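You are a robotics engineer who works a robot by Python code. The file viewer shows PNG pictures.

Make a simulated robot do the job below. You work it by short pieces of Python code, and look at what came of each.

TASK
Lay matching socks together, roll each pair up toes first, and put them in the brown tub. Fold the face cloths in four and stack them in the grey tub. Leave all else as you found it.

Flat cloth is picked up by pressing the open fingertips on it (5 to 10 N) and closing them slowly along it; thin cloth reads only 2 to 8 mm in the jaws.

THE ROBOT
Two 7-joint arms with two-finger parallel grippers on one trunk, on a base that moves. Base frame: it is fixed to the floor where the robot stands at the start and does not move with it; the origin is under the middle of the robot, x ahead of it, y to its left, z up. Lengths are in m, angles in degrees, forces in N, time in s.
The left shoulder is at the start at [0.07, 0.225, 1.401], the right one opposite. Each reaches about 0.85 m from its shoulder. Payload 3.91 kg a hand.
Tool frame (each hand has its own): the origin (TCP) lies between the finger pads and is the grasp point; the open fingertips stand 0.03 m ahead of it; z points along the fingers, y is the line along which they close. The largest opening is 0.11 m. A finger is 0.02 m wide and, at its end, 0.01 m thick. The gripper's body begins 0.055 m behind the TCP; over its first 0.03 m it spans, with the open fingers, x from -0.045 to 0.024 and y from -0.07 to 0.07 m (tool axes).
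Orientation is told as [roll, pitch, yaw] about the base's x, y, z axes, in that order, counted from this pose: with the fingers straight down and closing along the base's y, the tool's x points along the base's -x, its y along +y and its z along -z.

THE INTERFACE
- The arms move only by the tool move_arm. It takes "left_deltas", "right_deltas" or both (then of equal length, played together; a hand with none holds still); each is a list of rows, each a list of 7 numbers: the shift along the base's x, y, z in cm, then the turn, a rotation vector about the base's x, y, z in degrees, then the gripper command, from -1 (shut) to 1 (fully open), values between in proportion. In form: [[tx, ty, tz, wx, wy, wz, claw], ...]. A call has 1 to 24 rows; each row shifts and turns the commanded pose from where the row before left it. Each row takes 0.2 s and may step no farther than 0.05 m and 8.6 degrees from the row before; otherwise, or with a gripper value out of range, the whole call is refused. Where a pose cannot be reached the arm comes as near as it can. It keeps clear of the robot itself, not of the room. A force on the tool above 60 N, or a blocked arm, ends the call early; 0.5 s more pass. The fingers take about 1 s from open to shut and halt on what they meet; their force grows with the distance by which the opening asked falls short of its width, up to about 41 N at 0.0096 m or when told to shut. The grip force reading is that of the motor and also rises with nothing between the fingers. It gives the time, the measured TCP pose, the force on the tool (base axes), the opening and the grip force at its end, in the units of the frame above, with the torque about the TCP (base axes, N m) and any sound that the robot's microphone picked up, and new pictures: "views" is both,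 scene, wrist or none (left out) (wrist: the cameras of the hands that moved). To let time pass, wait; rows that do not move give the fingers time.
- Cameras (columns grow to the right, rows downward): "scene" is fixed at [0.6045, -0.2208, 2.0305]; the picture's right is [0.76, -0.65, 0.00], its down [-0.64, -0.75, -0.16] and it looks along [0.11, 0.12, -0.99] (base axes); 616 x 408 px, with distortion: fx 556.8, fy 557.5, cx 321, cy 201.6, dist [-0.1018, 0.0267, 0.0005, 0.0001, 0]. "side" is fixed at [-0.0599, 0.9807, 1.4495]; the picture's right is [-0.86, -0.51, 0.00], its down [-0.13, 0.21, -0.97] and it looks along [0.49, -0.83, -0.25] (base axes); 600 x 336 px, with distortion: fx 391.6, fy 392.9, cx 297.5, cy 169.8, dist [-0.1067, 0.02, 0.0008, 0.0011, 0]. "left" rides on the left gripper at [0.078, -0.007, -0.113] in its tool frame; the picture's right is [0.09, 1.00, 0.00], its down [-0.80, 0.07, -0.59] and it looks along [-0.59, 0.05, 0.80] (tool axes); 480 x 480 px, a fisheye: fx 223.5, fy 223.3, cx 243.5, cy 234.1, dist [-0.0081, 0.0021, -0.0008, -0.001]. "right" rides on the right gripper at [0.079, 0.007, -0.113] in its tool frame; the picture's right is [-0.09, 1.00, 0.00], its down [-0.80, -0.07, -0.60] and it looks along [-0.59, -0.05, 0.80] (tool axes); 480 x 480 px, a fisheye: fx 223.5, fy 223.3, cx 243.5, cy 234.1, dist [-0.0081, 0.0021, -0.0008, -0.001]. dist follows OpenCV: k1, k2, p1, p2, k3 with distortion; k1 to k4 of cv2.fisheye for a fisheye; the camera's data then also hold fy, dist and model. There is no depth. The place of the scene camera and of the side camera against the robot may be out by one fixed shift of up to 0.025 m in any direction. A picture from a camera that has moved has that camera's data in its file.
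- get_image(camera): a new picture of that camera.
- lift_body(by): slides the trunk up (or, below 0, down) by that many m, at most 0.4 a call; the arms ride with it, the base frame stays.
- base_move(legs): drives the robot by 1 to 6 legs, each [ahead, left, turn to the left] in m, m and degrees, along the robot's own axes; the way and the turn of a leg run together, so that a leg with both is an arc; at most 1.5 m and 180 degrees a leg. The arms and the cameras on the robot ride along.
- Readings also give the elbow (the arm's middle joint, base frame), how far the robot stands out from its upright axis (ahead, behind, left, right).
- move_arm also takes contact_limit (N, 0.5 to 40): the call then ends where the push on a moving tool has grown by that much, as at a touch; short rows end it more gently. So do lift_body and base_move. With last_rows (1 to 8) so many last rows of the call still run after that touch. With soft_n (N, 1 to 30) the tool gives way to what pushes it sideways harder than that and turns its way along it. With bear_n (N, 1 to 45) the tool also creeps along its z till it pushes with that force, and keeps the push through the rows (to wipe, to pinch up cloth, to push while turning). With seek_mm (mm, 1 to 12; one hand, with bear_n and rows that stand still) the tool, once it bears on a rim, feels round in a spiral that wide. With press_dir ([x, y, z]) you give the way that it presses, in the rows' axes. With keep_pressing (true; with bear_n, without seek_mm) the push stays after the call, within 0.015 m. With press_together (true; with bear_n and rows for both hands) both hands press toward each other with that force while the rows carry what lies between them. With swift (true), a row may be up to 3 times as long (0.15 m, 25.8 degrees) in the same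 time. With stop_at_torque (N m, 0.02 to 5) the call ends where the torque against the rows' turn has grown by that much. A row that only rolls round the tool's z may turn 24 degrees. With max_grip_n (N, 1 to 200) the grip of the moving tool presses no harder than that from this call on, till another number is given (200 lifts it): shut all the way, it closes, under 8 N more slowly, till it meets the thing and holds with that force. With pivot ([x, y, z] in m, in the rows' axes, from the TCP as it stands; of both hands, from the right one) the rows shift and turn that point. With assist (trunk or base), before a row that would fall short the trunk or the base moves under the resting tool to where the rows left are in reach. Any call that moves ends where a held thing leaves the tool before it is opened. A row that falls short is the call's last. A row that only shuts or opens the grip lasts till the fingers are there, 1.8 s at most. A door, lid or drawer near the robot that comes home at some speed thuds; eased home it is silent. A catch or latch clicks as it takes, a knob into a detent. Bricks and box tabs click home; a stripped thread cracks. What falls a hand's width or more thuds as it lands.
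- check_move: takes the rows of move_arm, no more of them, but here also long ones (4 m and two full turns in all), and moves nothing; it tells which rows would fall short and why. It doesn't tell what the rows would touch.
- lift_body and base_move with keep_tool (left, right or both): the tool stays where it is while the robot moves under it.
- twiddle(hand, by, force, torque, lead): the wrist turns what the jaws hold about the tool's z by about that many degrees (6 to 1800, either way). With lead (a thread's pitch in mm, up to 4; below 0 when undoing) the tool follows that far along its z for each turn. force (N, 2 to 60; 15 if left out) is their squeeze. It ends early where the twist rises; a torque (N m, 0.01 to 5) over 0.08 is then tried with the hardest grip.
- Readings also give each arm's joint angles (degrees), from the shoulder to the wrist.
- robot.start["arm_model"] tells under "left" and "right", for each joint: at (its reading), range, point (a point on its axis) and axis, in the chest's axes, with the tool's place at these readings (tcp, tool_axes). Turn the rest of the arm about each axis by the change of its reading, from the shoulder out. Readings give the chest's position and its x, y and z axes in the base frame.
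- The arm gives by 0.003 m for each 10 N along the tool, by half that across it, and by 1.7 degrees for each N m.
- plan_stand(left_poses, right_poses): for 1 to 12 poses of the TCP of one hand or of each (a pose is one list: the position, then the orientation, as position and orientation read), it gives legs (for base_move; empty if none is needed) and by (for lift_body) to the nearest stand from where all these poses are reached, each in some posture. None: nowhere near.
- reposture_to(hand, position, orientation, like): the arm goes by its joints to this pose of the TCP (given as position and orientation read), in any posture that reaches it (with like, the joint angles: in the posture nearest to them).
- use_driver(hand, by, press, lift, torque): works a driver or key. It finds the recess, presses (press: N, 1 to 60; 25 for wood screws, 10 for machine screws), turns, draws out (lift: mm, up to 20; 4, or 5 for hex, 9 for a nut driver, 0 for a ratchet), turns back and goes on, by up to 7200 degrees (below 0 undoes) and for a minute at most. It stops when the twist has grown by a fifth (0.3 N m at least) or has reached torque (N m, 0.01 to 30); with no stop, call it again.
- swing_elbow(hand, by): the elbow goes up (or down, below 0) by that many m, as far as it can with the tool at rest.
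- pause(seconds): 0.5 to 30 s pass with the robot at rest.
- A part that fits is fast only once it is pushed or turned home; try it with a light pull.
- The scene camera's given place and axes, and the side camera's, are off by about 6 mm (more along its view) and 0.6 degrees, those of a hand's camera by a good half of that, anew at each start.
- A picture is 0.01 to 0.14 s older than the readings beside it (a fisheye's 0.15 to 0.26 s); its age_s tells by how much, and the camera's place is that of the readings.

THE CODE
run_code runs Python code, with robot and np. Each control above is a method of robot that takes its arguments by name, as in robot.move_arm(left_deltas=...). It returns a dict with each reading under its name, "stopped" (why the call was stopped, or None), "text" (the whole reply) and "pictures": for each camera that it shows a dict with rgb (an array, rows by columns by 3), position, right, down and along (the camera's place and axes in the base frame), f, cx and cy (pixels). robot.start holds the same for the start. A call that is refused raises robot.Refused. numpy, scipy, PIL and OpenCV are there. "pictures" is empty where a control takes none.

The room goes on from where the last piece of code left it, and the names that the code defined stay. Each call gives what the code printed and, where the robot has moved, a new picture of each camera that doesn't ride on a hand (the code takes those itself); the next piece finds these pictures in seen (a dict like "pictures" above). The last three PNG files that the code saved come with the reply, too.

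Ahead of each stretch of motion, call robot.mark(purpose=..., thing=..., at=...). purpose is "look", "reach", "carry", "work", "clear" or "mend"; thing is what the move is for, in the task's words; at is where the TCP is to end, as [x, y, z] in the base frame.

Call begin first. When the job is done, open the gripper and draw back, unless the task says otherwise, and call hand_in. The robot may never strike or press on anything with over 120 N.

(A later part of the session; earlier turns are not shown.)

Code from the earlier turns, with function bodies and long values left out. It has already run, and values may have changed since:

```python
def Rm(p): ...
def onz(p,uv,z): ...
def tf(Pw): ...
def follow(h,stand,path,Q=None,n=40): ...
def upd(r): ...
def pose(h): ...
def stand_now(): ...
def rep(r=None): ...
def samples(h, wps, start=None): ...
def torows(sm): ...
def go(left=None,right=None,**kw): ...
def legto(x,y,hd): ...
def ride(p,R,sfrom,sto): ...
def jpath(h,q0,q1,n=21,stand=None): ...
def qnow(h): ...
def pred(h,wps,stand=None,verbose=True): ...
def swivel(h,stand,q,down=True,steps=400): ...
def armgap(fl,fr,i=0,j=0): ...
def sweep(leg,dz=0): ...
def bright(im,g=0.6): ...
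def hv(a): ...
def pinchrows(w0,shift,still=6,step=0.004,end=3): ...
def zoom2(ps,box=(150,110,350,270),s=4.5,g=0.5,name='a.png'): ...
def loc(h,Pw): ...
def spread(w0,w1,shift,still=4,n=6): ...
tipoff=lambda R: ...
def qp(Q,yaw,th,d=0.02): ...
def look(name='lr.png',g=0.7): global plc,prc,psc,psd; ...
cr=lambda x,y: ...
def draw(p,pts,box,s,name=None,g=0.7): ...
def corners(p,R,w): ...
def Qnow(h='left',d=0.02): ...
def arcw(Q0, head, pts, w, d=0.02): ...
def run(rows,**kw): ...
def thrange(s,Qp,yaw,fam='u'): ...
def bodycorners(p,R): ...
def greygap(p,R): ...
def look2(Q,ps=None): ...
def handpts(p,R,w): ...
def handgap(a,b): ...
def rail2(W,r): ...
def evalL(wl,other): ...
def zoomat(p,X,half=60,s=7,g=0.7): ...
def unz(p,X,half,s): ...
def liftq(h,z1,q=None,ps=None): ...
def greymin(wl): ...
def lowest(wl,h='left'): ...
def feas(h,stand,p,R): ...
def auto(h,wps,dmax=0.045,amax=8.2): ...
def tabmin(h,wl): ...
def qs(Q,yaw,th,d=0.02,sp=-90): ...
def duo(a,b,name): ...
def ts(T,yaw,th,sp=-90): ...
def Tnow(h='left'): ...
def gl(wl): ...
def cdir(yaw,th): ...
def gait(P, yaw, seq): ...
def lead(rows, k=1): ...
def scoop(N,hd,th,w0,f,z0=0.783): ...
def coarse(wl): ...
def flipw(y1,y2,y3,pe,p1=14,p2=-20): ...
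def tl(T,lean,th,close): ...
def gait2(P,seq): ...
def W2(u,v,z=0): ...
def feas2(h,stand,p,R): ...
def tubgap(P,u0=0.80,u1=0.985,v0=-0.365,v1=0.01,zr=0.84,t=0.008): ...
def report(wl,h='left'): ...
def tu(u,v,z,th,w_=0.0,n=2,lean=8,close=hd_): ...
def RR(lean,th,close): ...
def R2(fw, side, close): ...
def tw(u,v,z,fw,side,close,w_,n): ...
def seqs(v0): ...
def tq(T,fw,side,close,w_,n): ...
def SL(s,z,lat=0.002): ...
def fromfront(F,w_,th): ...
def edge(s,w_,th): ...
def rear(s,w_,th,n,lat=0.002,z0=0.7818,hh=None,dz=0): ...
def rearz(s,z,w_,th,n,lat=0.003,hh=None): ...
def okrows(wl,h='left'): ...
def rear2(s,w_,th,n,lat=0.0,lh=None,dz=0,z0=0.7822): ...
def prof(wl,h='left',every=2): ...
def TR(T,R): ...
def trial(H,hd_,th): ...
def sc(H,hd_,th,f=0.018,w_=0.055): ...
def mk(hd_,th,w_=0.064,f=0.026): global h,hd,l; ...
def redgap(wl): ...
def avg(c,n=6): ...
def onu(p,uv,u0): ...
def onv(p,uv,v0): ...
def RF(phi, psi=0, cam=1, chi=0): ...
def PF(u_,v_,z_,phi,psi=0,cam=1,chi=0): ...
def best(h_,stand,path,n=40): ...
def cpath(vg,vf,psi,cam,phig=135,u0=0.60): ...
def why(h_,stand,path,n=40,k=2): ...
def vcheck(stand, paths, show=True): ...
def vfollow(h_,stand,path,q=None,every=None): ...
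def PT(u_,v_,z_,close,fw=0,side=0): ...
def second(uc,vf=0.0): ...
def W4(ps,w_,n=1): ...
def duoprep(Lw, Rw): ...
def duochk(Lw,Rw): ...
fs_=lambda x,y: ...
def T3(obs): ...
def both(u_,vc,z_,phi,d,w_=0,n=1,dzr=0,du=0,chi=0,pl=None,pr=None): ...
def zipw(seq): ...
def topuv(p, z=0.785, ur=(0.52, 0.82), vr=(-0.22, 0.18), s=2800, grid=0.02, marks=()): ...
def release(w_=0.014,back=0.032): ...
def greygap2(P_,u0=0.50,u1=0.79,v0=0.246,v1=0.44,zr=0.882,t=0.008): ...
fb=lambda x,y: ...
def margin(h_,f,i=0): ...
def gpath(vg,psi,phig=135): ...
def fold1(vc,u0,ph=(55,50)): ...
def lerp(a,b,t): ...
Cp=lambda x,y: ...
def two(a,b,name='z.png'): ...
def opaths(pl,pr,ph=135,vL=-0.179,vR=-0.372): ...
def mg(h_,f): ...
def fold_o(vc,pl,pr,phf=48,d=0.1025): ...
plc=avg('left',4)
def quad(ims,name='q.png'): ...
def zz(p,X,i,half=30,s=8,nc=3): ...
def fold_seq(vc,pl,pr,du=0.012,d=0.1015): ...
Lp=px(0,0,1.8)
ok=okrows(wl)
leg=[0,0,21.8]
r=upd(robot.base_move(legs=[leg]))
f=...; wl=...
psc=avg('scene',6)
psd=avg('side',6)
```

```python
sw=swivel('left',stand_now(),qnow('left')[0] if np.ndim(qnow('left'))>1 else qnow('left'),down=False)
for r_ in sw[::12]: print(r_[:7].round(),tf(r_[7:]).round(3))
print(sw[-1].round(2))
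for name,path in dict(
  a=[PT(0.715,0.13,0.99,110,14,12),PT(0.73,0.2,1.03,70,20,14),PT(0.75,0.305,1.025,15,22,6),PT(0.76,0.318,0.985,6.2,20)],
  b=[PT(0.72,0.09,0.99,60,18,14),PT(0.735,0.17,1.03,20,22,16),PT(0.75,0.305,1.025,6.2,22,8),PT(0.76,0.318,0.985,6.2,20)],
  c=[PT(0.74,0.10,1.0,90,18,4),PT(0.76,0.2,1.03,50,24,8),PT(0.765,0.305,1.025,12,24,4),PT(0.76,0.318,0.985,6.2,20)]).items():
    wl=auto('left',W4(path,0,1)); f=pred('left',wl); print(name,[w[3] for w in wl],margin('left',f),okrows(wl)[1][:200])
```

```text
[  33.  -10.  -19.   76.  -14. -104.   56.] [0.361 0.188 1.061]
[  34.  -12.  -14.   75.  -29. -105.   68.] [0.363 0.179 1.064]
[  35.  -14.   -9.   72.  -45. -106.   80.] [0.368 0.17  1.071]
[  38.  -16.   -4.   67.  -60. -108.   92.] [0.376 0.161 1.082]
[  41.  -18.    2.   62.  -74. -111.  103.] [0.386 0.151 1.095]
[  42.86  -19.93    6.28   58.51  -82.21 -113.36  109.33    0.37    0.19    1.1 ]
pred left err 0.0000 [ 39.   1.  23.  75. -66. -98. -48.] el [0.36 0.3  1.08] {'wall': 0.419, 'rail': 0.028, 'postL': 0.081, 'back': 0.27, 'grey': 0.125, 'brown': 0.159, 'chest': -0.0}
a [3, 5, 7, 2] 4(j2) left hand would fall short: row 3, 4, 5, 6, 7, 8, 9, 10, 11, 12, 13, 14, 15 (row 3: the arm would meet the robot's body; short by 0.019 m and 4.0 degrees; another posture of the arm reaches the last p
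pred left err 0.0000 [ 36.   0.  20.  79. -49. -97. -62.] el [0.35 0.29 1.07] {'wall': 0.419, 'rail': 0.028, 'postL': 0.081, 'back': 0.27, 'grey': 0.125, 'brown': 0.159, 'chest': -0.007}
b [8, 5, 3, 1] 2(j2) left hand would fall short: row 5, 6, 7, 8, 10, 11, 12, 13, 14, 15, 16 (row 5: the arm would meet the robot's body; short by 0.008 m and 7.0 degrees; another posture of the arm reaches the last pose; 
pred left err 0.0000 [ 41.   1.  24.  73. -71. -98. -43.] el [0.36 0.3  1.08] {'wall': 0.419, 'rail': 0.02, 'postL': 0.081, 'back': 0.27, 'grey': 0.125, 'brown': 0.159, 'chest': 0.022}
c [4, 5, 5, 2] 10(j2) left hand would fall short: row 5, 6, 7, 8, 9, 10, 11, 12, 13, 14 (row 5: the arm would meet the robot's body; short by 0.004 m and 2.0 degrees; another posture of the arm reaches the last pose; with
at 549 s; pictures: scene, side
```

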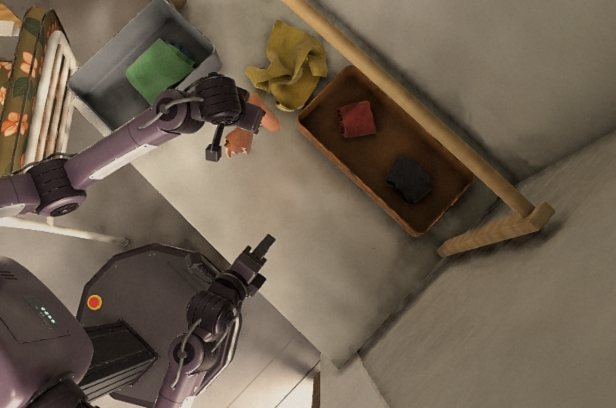

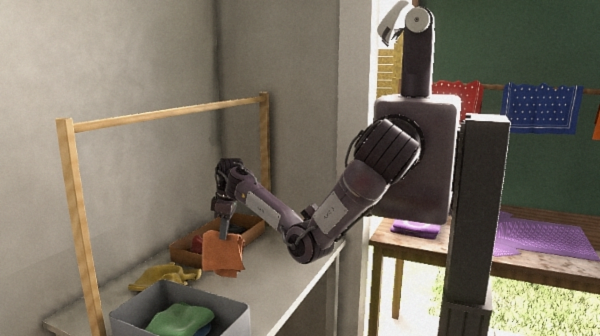

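```python
for name,path in dict(
  a=[PT(0.73,0.09,0.99,100,26,0),PT(0.745,0.19,1.03,55,38,0),PT(0.76,0.305,1.025,12,38,0),PT(0.76,0.318,0.985,6.2,34)],
  b=[PT(0.74,0.09,0.99,100,28,0),PT(0.76,0.19,1.03,55,42,0),PT(0.765,0.305,1.025,12,42,0),PT(0.765,0.318,0.985,6.2,36)],
  c=[PT(0.75,0.10,1.0,90,24,0),PT(0.775,0.2,1.03,50,32,0),PT(0.775,0.305,1.025,12,32,0),PT(0.765,0.318,0.985,6.2,28)],
  d=[PT(0.73,0.09,0.99,100,26,-10),PT(0.745,0.19,1.03,55,34,-14),PT(0.76,0.305,1.025,12,34,-8),PT(0.76,0.318,0.985,6.2,30)],
  e=[PT(0.73,0.10,0.99,116,26,0),PT(0.745,0.21,1.03,110,34,0),PT(0.76,0.305,1.025,60,34,0),PT(0.76,0.318,1.0,6.2,30)]).items():
    wl=auto('left',W4(path,0,1)); f=pred('left',wl); print(name,[w[3] for w in wl],margin('left',f),okrows(wl)[1][:200])
sw=swivel('left',stand_now(),np.ravel(qnow('left')),down=True)
for r_ in sw[::12]: print(r_[:7].round(),tf(r_[7:]).round(3))
```

```text
pred left err 0.0000 [ 29.  18.   6.  86. -70. -70. -26.] el [0.3  0.37 1.06] {'wall': 0.419, 'rail': 0.048, 'postL': 0.105, 'back': 0.298, 'grey': 0.119, 'brown': 0.159, 'chest': 0.023}
a [4, 6, 6, 1] 10(j5) every row is in reach
pred left err 0.0000 [ 31.  29.  -7.  87. -68. -59. -16.] el [0.29 0.42 1.08] {'wall': 0.419, 'rail': 0.052, 'postL': 0.104, 'back': 0.297, 'grey': 0.118, 'brown': 0.159, 'chest': 0.023}
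b [4, 6, 6, 2] 11(j6) every row is in reach
pred left err 0.0000 [ 36.  10.  14.  78. -76. -82. -30.] el [0.34 0.34 1.07] {'wall': 0.419, 'rail': 0.025, 'postL': 0.094, 'back': 0.278, 'grey': 0.122, 'brown': 0.159, 'chest': 0.023}
c [4, 5, 5, 1] 7(j5) every row is in reach
pred left err 0.0000 [ 33.  12.  12.  81. -77. -78. -27.] el [0.32 0.35 1.06] {'wall': 0.419, 'rail': 0.041, 'postL': 0.101, 'back': 0.29, 'grey': 0.121, 'brown': 0.159, 'chest': 0.023}
d [4, 6, 6, 2] 7(j5) left hand would fall short: row 9, 10, 11, 12, 13, 14, 15, 16 (row 9: the arm would meet the robot's body; short by 0.007 m and 3.0 degrees; another posture of the arm reaches the last pose; with assi
pred left err 0.0000 [ 35.   6.  19.  82. -77. -85. -33.] el [0.34 0.32 1.06] {'wall': 0.419, 'rail': 0.046, 'postL': 0.09, 'back': 0.29, 'grey': 0.136, 'brown': 0.159, 'chest': 0.023}
e [3, 3, 7, 7] 7(j5) every row is in reach
[  33.  -10.  -19.   76.  -14. -104.   56.] [0.361 0.188 1.061]
[  33.   -8.  -25.   77.    3. -104.   44.] [0.362 0.195 1.06 ]
[  35.   -7.  -29.   76.   19. -104.   33.] [0.368 0.2   1.063]
[  37.   -6.  -34.   74.   34. -105.   21.] [0.376 0.203 1.07 ]
[  40.   -6.  -39.   70.   50. -106.    9.] [0.386 0.202 1.079]
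[  43.   -6.  -43.   66.   65. -109.   -3.] [0.398 0.2   1.091]
[  47.   -7.  -48.   60.   79. -112.  -14.] [0.411 0.197 1.106]
at 549 s; pictures: scene, side
```

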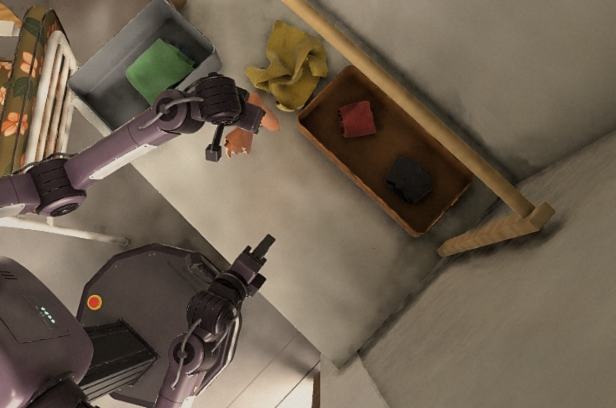

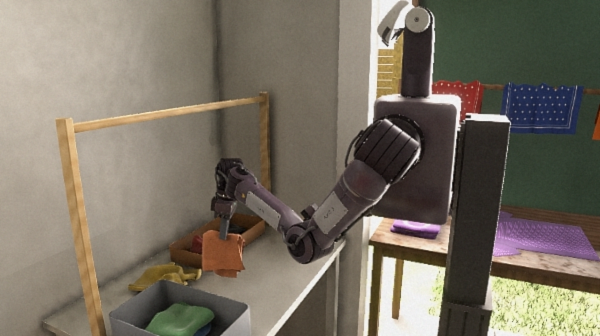

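```python
path=[PT(0.73,0.09,0.995,100,26,0),PT(0.745,0.19,1.035,55,38,0),PT(0.753,0.305,1.03,12,38,0),PT(0.753,0.32,0.99,6.2,34)]
land=[PT(0.755,0.32,0.955,6.2,30),PT(0.70,0.32,0.935,6.2,30),PT(0.63,0.32,0.86,6.2,30),PT(0.60,0.31,0.95,6.2,36)]
print(okrows(W4(path+land,0,1))); print(min(greygap2(handpts(*s)) for s in samples('left',W4(path+land,0.02,3))))
wl=auto('left',W4(path,0,2)); ok=okrows(wl); print(ok)
if ok[0]: go(left=wl)
look()
two(zoomat(psd,W2(0.71,0.32,0.89),half=55,s=8),zoomat(psc,W2(0.71,0.32,0.89),half=55,s=8))
```

```text
(True, 'every row is in reach')
0.025146590384502544
(True, 'every row is in reach')
  text: ["left joints allow a turn about the tool's z of: [180.0, -300.0]", 'stops so far: 1, the hardest at 101 N']
  left [0.6969, 0.3983, 1.0145] [34.1, 0.0, -83.5] F [-0.1, -0.8, 0.5] w 0.0075 g 35.3 q [26.9, 8.2, 16.5, 90.5, -67.1, -79.2, -39.0] el [0.3, 0.326, 1.041]
  right [0.5526, -0.0925, 0.91] [48.1, 5.0, -77.6] F [0.9, -1.3, 0.0] w 0.0286 g 0.1 q [-30.2, 21.8, -13.1, 127.0, 2.2, -45.0, 111.9] el [0.098, -0.307, 1.044]
  t 553.6 stand (0.1136, 0.0276, 7.1, 1.2958)
at 555 s; pictures: scene, side, lr.png, z.png
```

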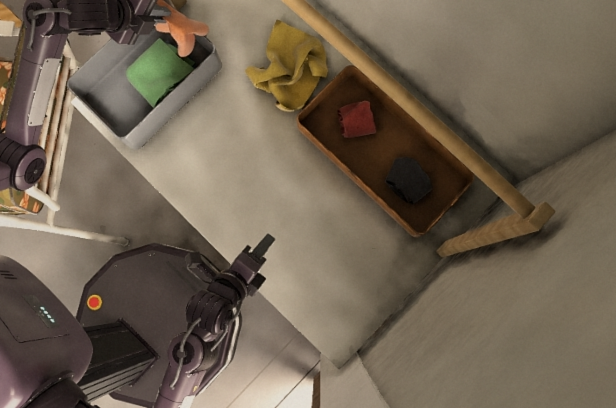

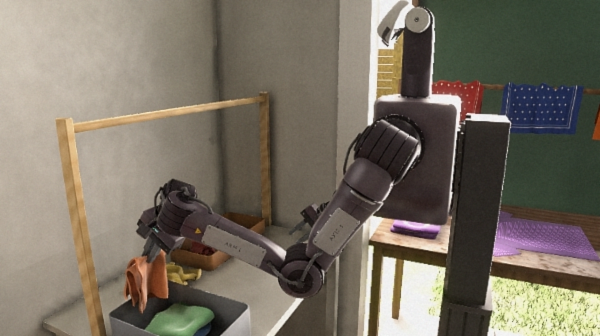

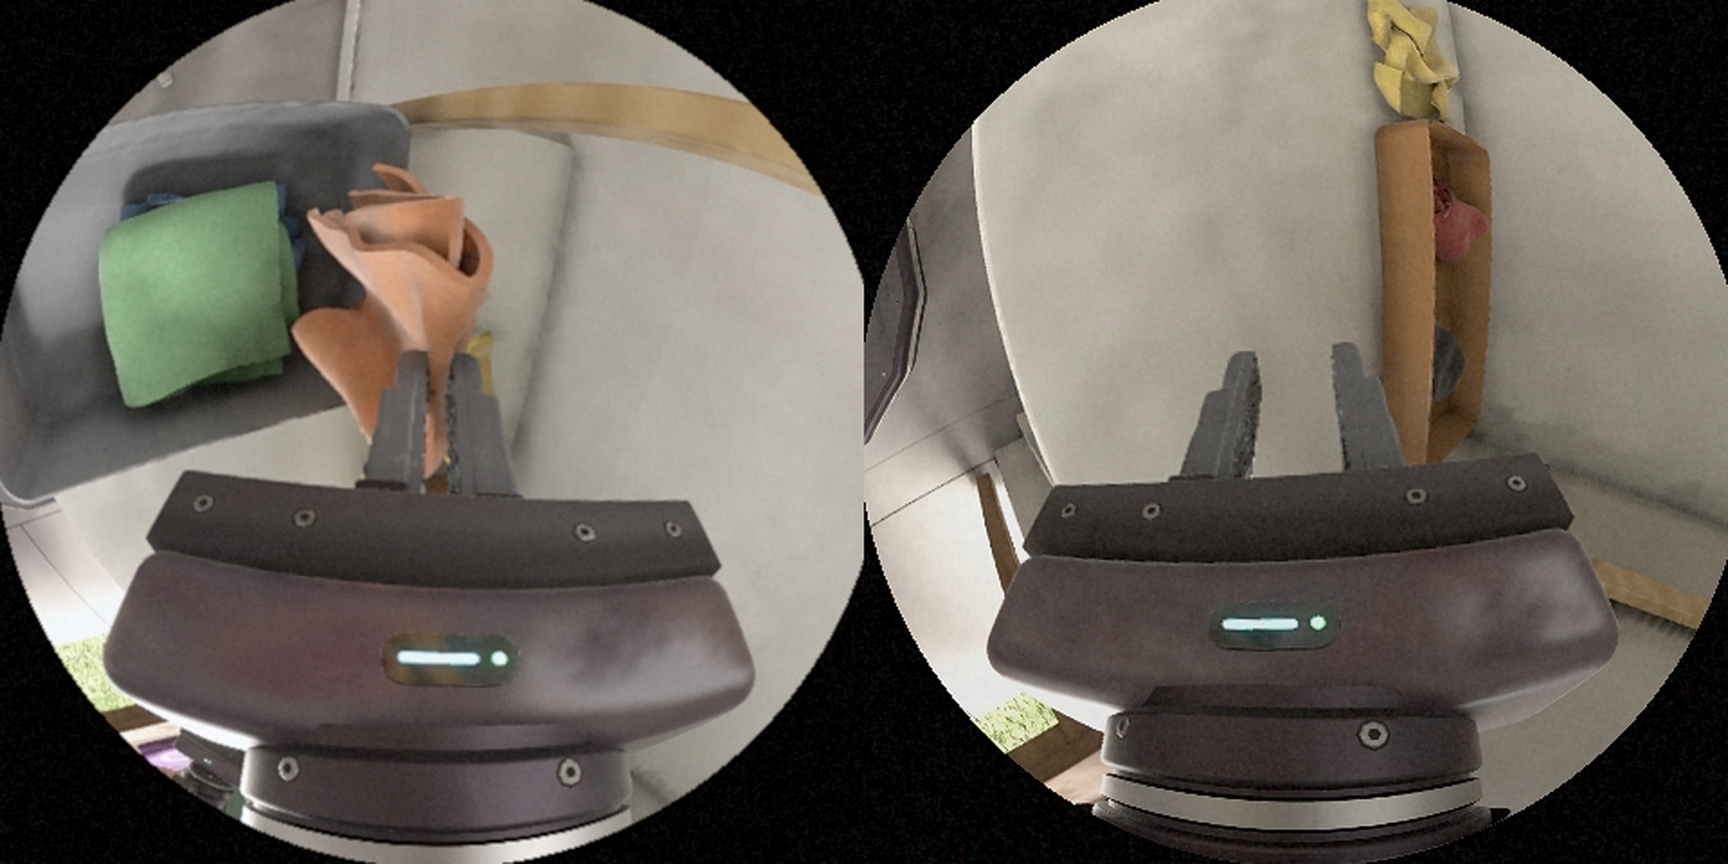

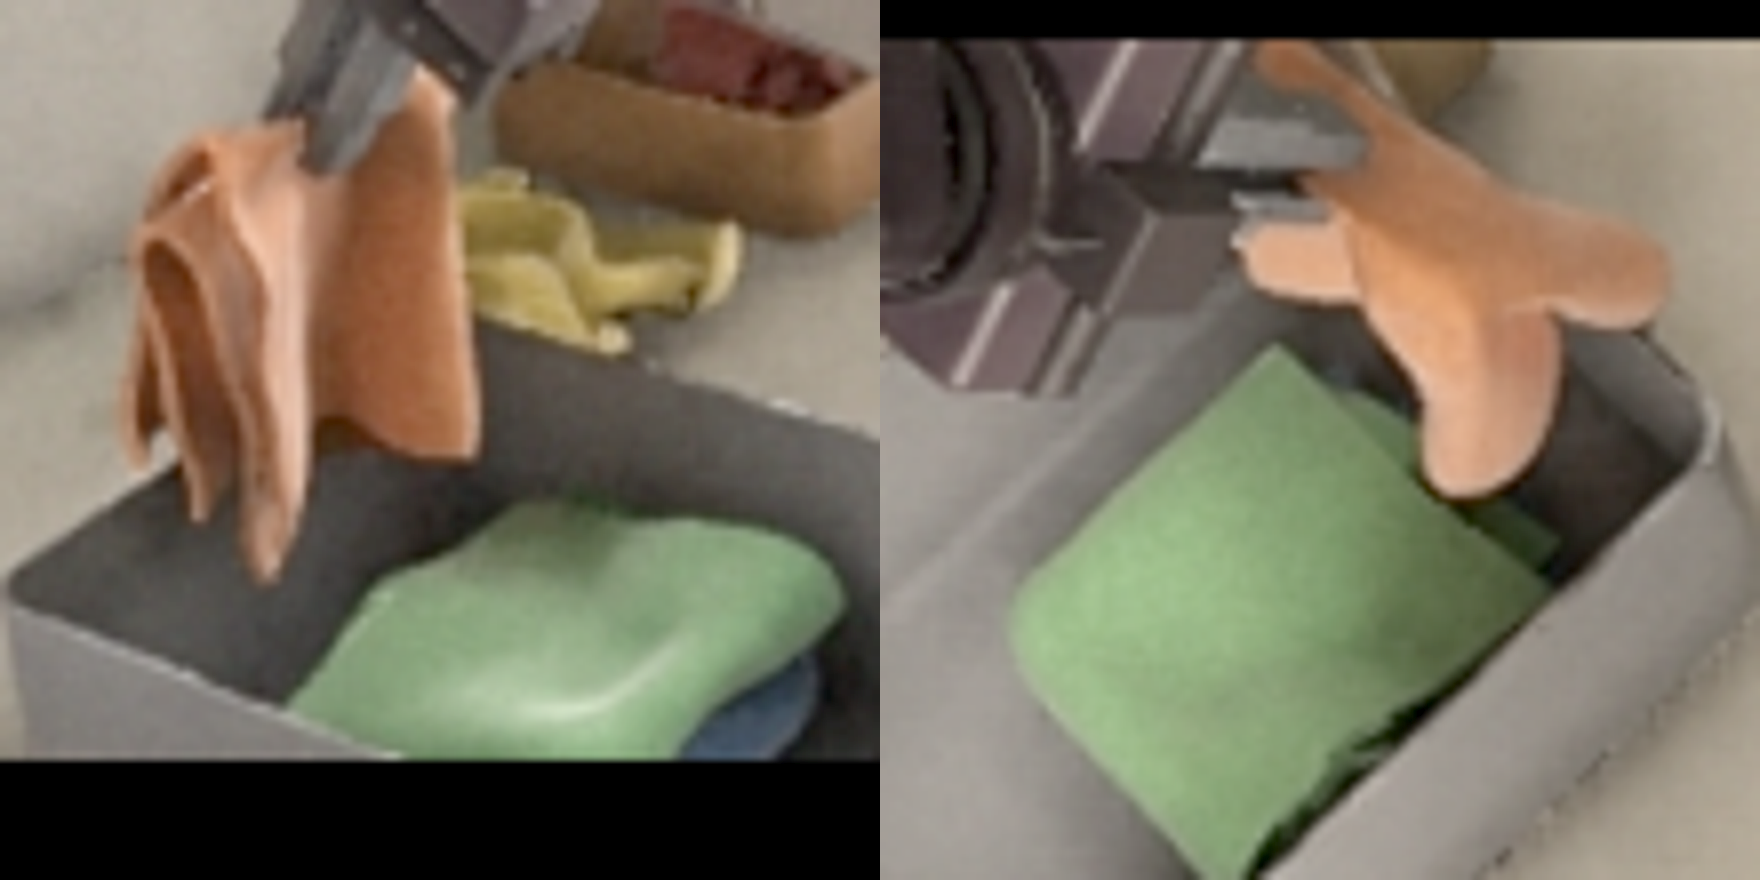

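```python
Xc=W2(0.71,0.32,0.89); Sp=unz(psd,Xc,55,8); Cp0=unz(psc,Xc,55,8); Cp=lambda x,y:Cp0(x-880,y)
print('near hem corner',T3([(plc,Lp(310,212)),(psd,Sp(268,578))]))
print('near tube end',T3([(plc,Lp(292,330)),(psd,Sp(472,458))]))
print('far inner corner',T3([(plc,Lp(352,197)),(psd,Sp(200,520))]))
print('far outer corner',T3([(plc,Lp(376,168)),(psd,Sp(140,468))]))
print('far tube end at z .9',tf(onz(psc,Cp(1660,270),0.90)),'near tube',tf(onz(psc,Cp(1460,490),0.88)))
print('green far left',T3([(plc,Lp(275,182)),(psc,Cp(1278,345)),(psd,Sp(295,705))]))
print('green far right',T3([(plc,Lp(291,345)),(psc,Cp(1555,582)),(psd,Sp(525,500))]))
print('green near right',T3([(plc,Lp(130,407)),(psc,Cp(1235,890)),(psd,Sp(845,595))]))
print('green near left',T3([(plc,Lp(101,250)),(psc,Cp(1012,625))]))
```

```text
near hem corner (array([0.7439, 0.3702, 0.8584]), [array([-0.1,  0.1]), array([-0.1, -0. ])])
near tube end (array([0.7274, 0.2943, 0.8631]), [array([-0.4,  0.8]), array([-0.4,  0.1])])
far inner corner (array([0.7617, 0.3795, 0.8799]), [array([-0.9,  0.7]), array([-0.5, -0. ])])
far outer corner (array([0.7624, 0.3976, 0.9091]), [array([-0.6,  0.4]), array([-0.3, -0.1])])
far tube end at z .9 [[0.8079 0.2831 0.9   ]] near tube [[0.7271 0.2865 0.88  ]]
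green far left (array([0.7273, 0.3869, 0.8269]), [array([-1.4,  2.6]), array([-0.4,  0.5]), array([-1.9,  0.2])])
green far right (array([0.7326, 0.2688, 0.8309]), [array([-0.9,  0.6]), array([0.2, 0.4]), array([-0.8, -0.1])])
green near right (array([0.6024, 0.263 , 0.8352]), [array([-2.3, -3.5]), array([0.9, 2. ]), array([-1.1, -1.8])])
green near left (array([0.6139, 0.3699, 0.8463]), [array([ 0., -0.]), array([ 0., -0.])])
at 555 s; pictures: none, as the robot has not moved
```

```python
wl=W4([PT(0.74,0.322,0.974,6.2,31),PT(0.741,0.322,0.953,6.2,29),PT(0.722,0.322,0.944,6.2,29),PT(0.698,0.322,0.937,6.2,29)],0,2)
ok=okrows(wl); print(ok)
if ok[0]: go(left=wl)
look()
two(zoomat(psd,Xc,half=55,s=8),zoomat(psc,Xc,half=55,s=8))
```

```text
(True, 'every row is in reach')
  text: ["left joints allow a turn about the tool's z of: [180.0, -300.0]", 'stops so far: 1, the hardest at 101 N']
  left [0.6454, 0.3922, 0.9638] [28.7, 0.0, -84.0] F [0.6, -0.2, 1.4] w 0.0075 g 34.9 q [18.6, 4.0, 21.4, 95.4, -71.0, -81.8, -40.4] el [0.265, 0.302, 1.02]
  right [0.5527, -0.0925, 0.91] [48.1, 5.0, -77.6] F [0.9, -1.5, -0.1] w 0.0286 g 0.0 q [-30.2, 21.8, -13.1, 126.8, 2.3, -44.8, 111.9] el [0.098, -0.307, 1.045]
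  t 557.7 stand (0.1136, 0.0276, 7.1, 1.297)
at 558 s; pictures: scene, side, lr.png, z.png
```

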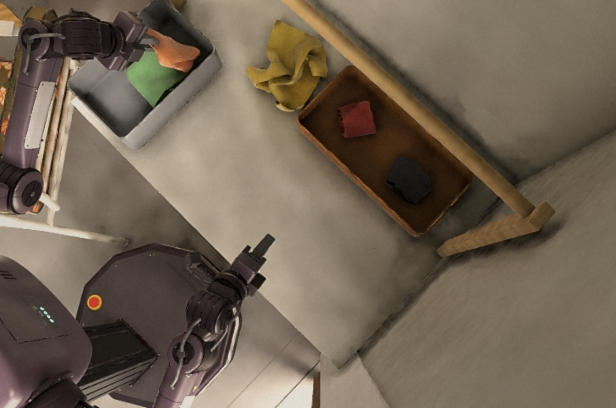

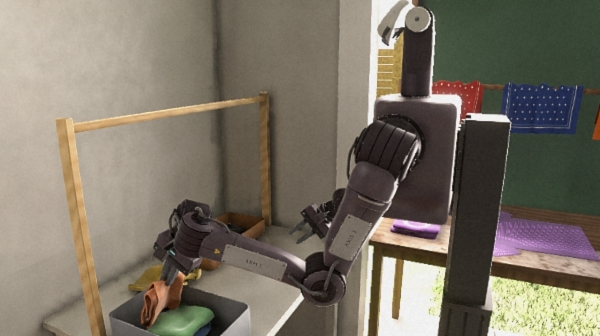

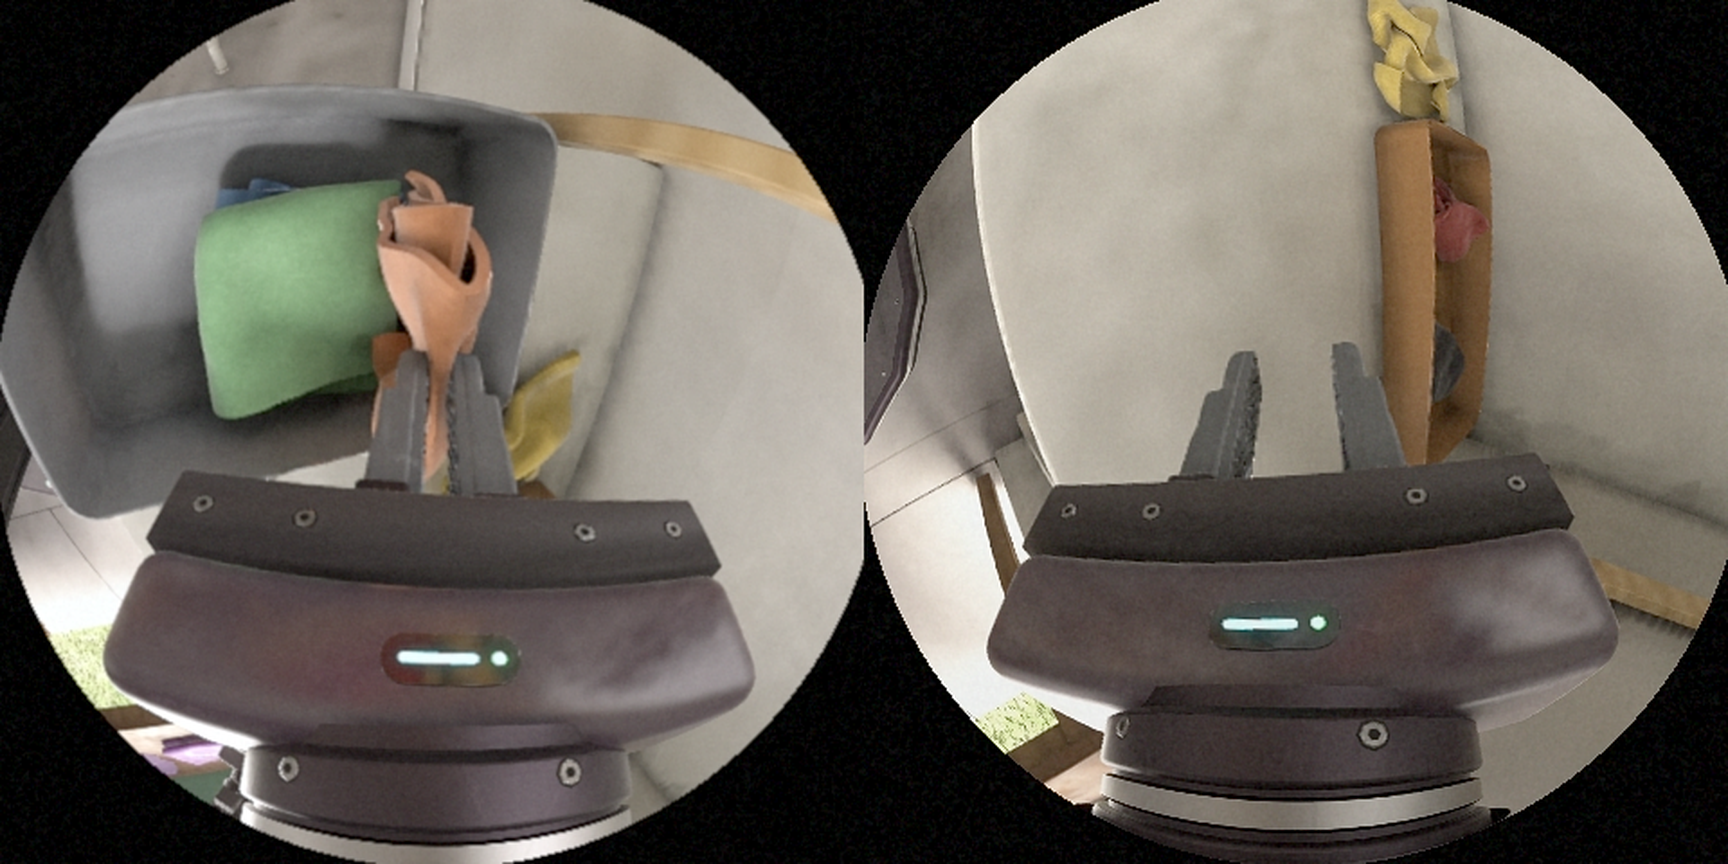

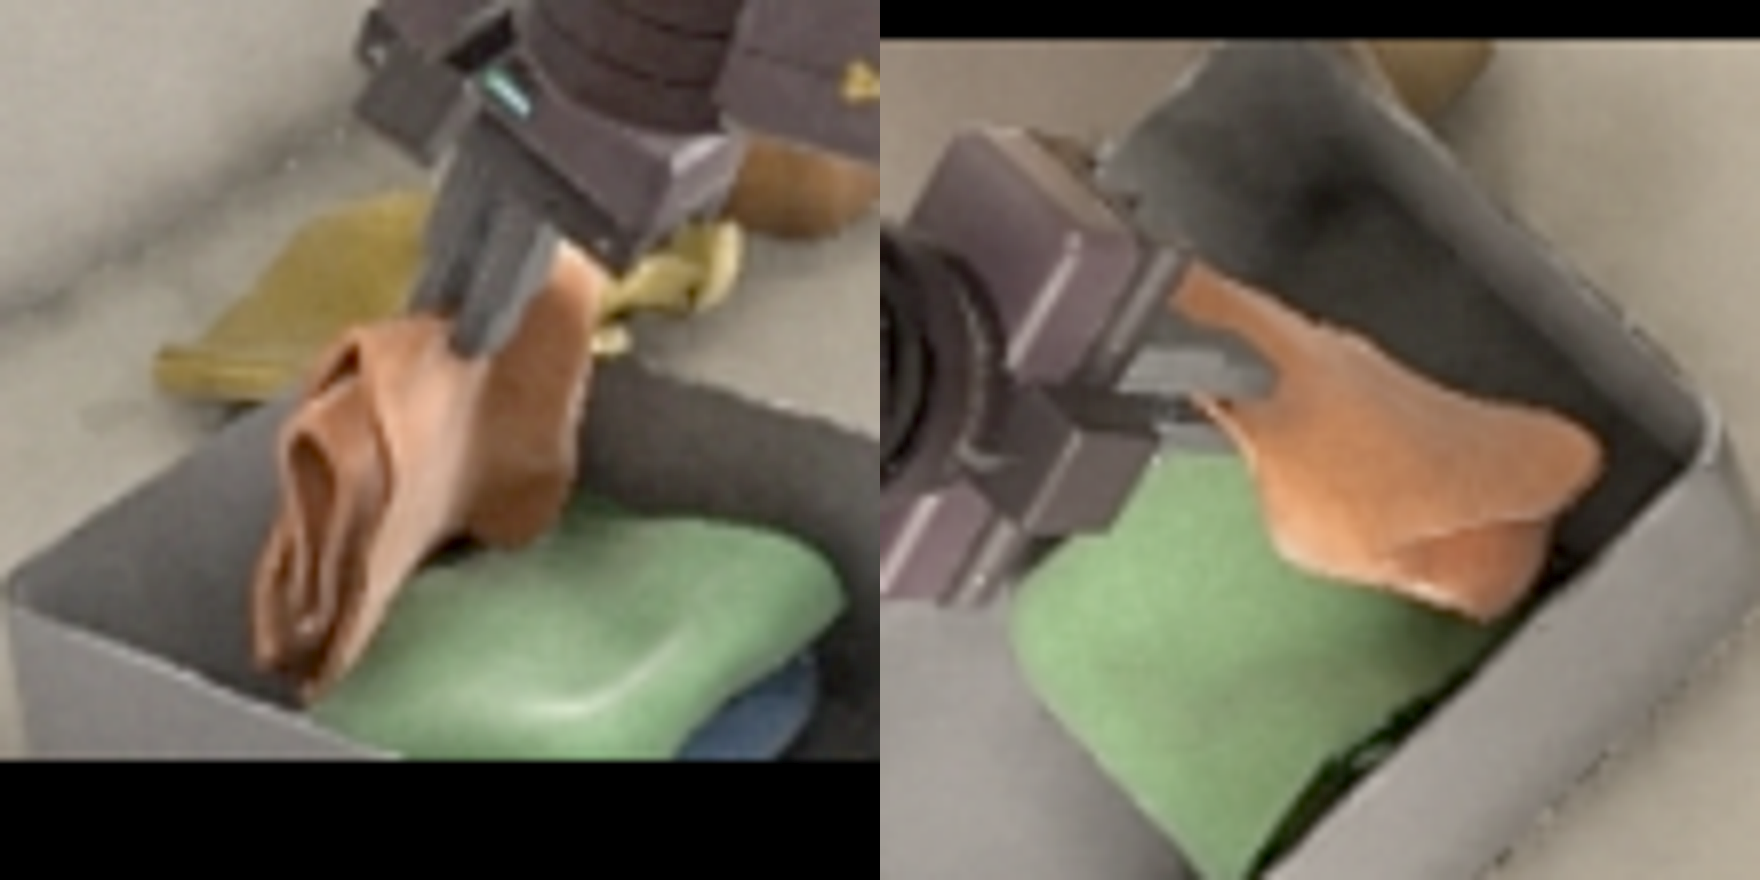

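```python
wl=W4([PT(0.668,0.322,0.924,6.2,30),PT(0.643,0.322,0.901,6.2,31),PT(0.627,0.322,0.873,6.2,32)],0,2)
ok=okrows(wl); g=min(greygap2(handpts(*s)) for s in samples('left',wl)); print(ok,g)
if ok[0] and g>0.006: go(left=wl)
look()
Xd=W2(0.68,0.32,0.87)
two(zoomat(psd,Xd,half=55,s=8),zoomat(psc,Xd,half=55,s=8))
```

```text
(True, 'every row is in reach') 0.029806653214805575
  text: ["left joints allow a turn about the tool's z of: [180.0, -80.0]", 'stops so far: 1, the hardest at 101 N']
  left [0.5721, 0.3864, 0.8984] [32.2, -0.1, -83.9] F [0.8, -2.0, 2.6] w 0.0075 g 35.2 q [-5.7, 14.1, 13.7, 108.1, -49.8, -63.6, -46.2] el [0.137, 0.337, 1.006]
  right [0.5524, -0.0922, 0.91] [48.1, 5.0, -77.6] F [0.9, -1.1, 0.2] w 0.0286 g 0.1 q [-30.0, 21.7, -13.1, 126.8, 2.1, -45.0, 112.0] el [0.098, -0.307, 1.044]
  t 559.4 stand (0.1136, 0.0276, 7.1, 1.2963)
at 559 s; pictures: scene, side, lr.png, z.png
```

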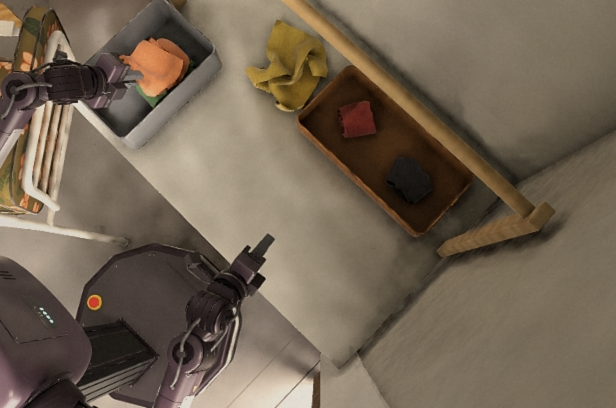

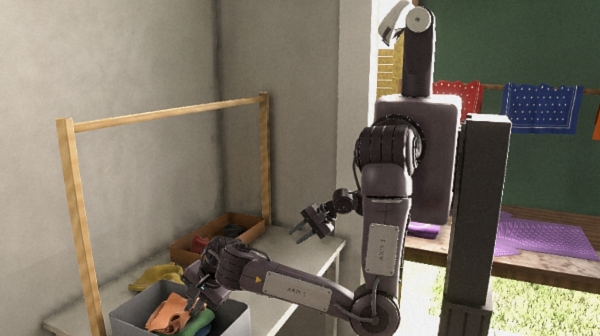

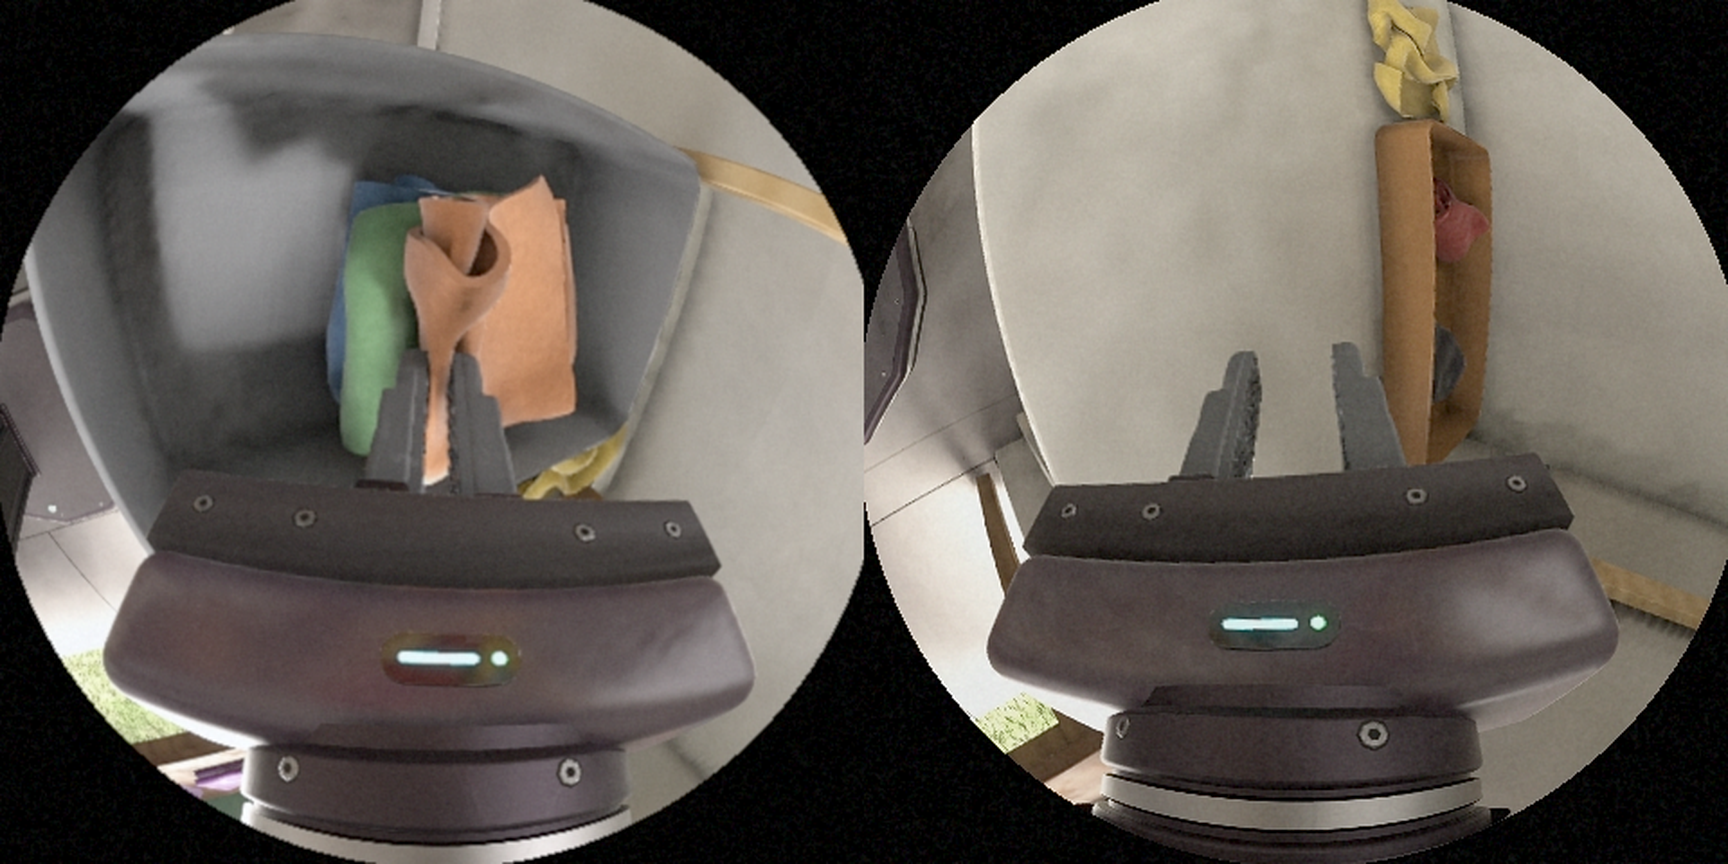

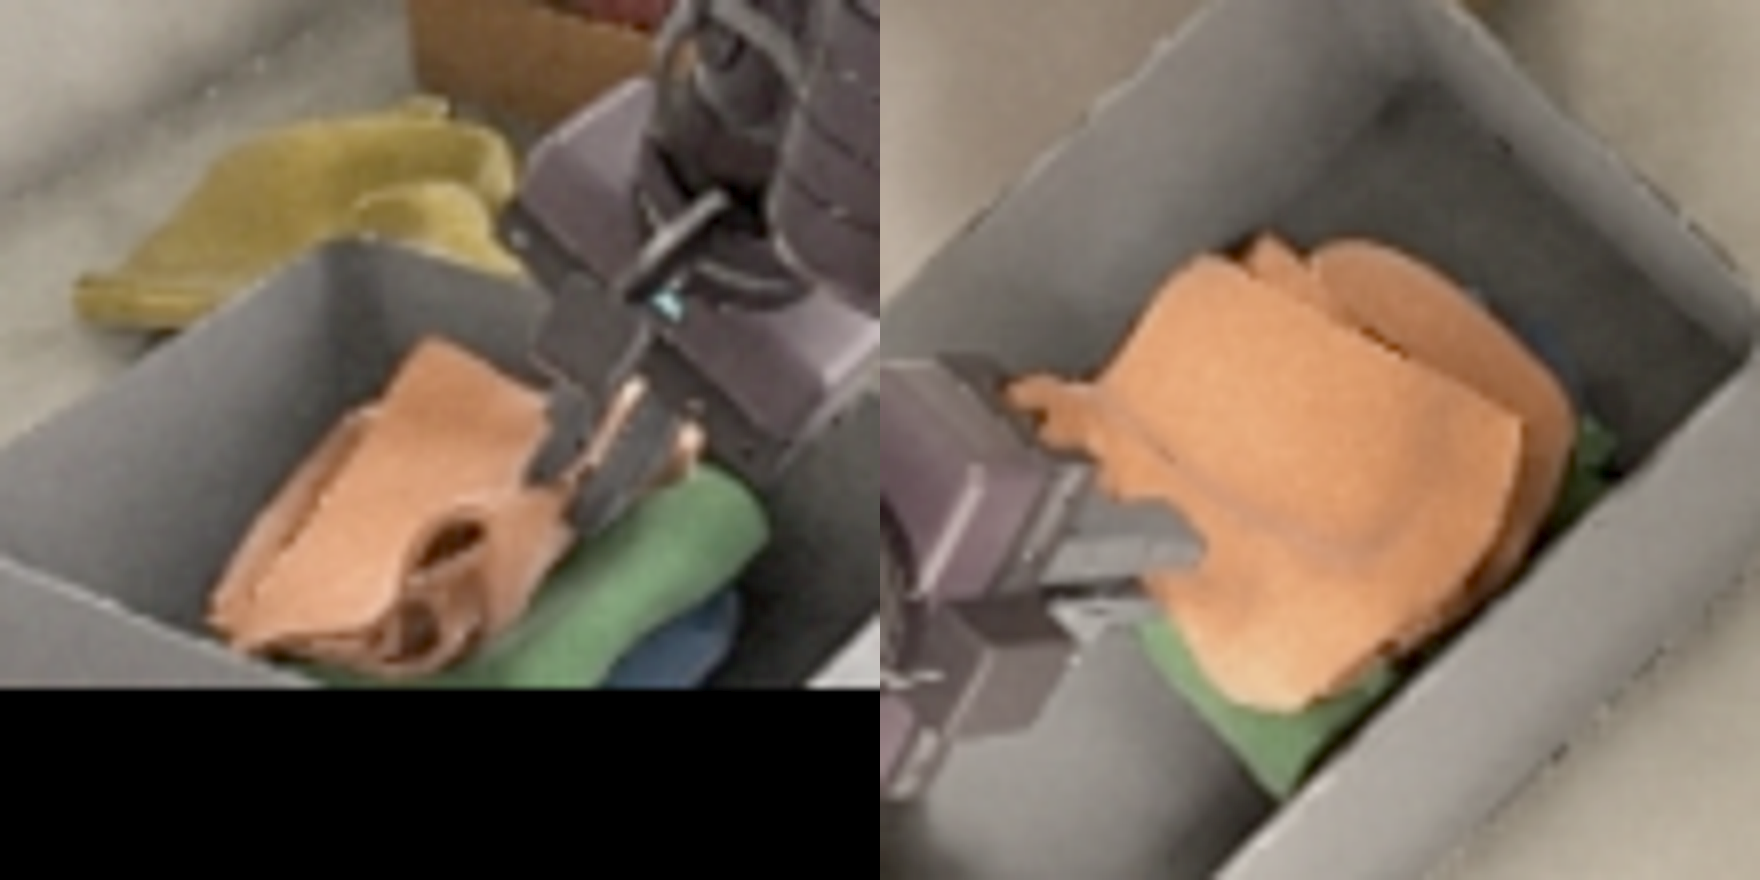

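```python
go(left=[(*PT(0.624,0.322,0.863,6.2,34),0,2)])
robot.mark(purpose='clear',thing='orange face cloth',at=list(PT(0.60,0.30,0.96,6.2,36)[0]))
p_,R_=pose('left')
wl=[(p_,R_,0.024,1),(p_,R_,0.024,1),(*PT(0.599,0.322,0.892,6.2,34),0.024,3),(*PT(0.60,0.305,0.955,6.2,36),0.03,3)]
g=min(greygap2(handpts(*s)) for s in samples('left',wl)); ok=okrows(wl); print(g,ok)
if ok[0] and g>0.006: go(left=wl)
look()
two(zoomat(psd,Xd,half=55,s=8),zoomat(psc,Xd,half=55,s=8))
```

```text
text: ["left joints allow a turn about the tool's z of: [180.0, -80.0]", 'stops so far: 1, the hardest at 101 N']
  left [0.5686, 0.3859, 0.8881] [33.7, 0.1, -83.7] F [0.4, -1.9, 1.7] w 0.0075 g 35.1 q [-9.1, 17.1, 10.8, 108.7, -42.6, -59.7, -48.4] el [0.12, 0.349, 1.011]
  right [0.5526, -0.0922, 0.9099] [48.1, 5.0, -77.6] F [0.6, -1.2, 0.0] w 0.0286 g 0.1 q [-30.0, 21.7, -13.1, 126.8, 2.1, -45.0, 112.0] el [0.098, -0.307, 1.044]
  t 560.2 stand (0.1136, 0.0276, 7.1, 1.2963)
0.016524177871172784 (True, 'every row is in reach')
  text: ["left joints allow a turn about the tool's z of: [190.0, -30.0]", 'stops so far: 1, the hardest at 101 N']
  left [0.5462, 0.3657, 0.9789] [36.0, 0.1, -83.8] F [-0.7, -0.3, 2.3] w 0.0306 g 0.0 q [1.1, -3.6, 28.7, 121.2, -83.5, -76.4, -33.0] el [0.18, 0.254, 0.997]
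  right [0.5524, -0.0923, 0.91] [48.2, 5.0, -77.6] F [0.4, -0.9, 0.5] w 0.0286 g 0.1 q [-30.1, 21.7, -13.1, 126.8, 2.2, -44.9, 111.9] el [0.098, -0.307, 1.045]
  t 563.0 stand (0.1136, 0.0276, 7.1, 1.2968)
at 563 s; pictures: scene, side, lr.png, z.png
```

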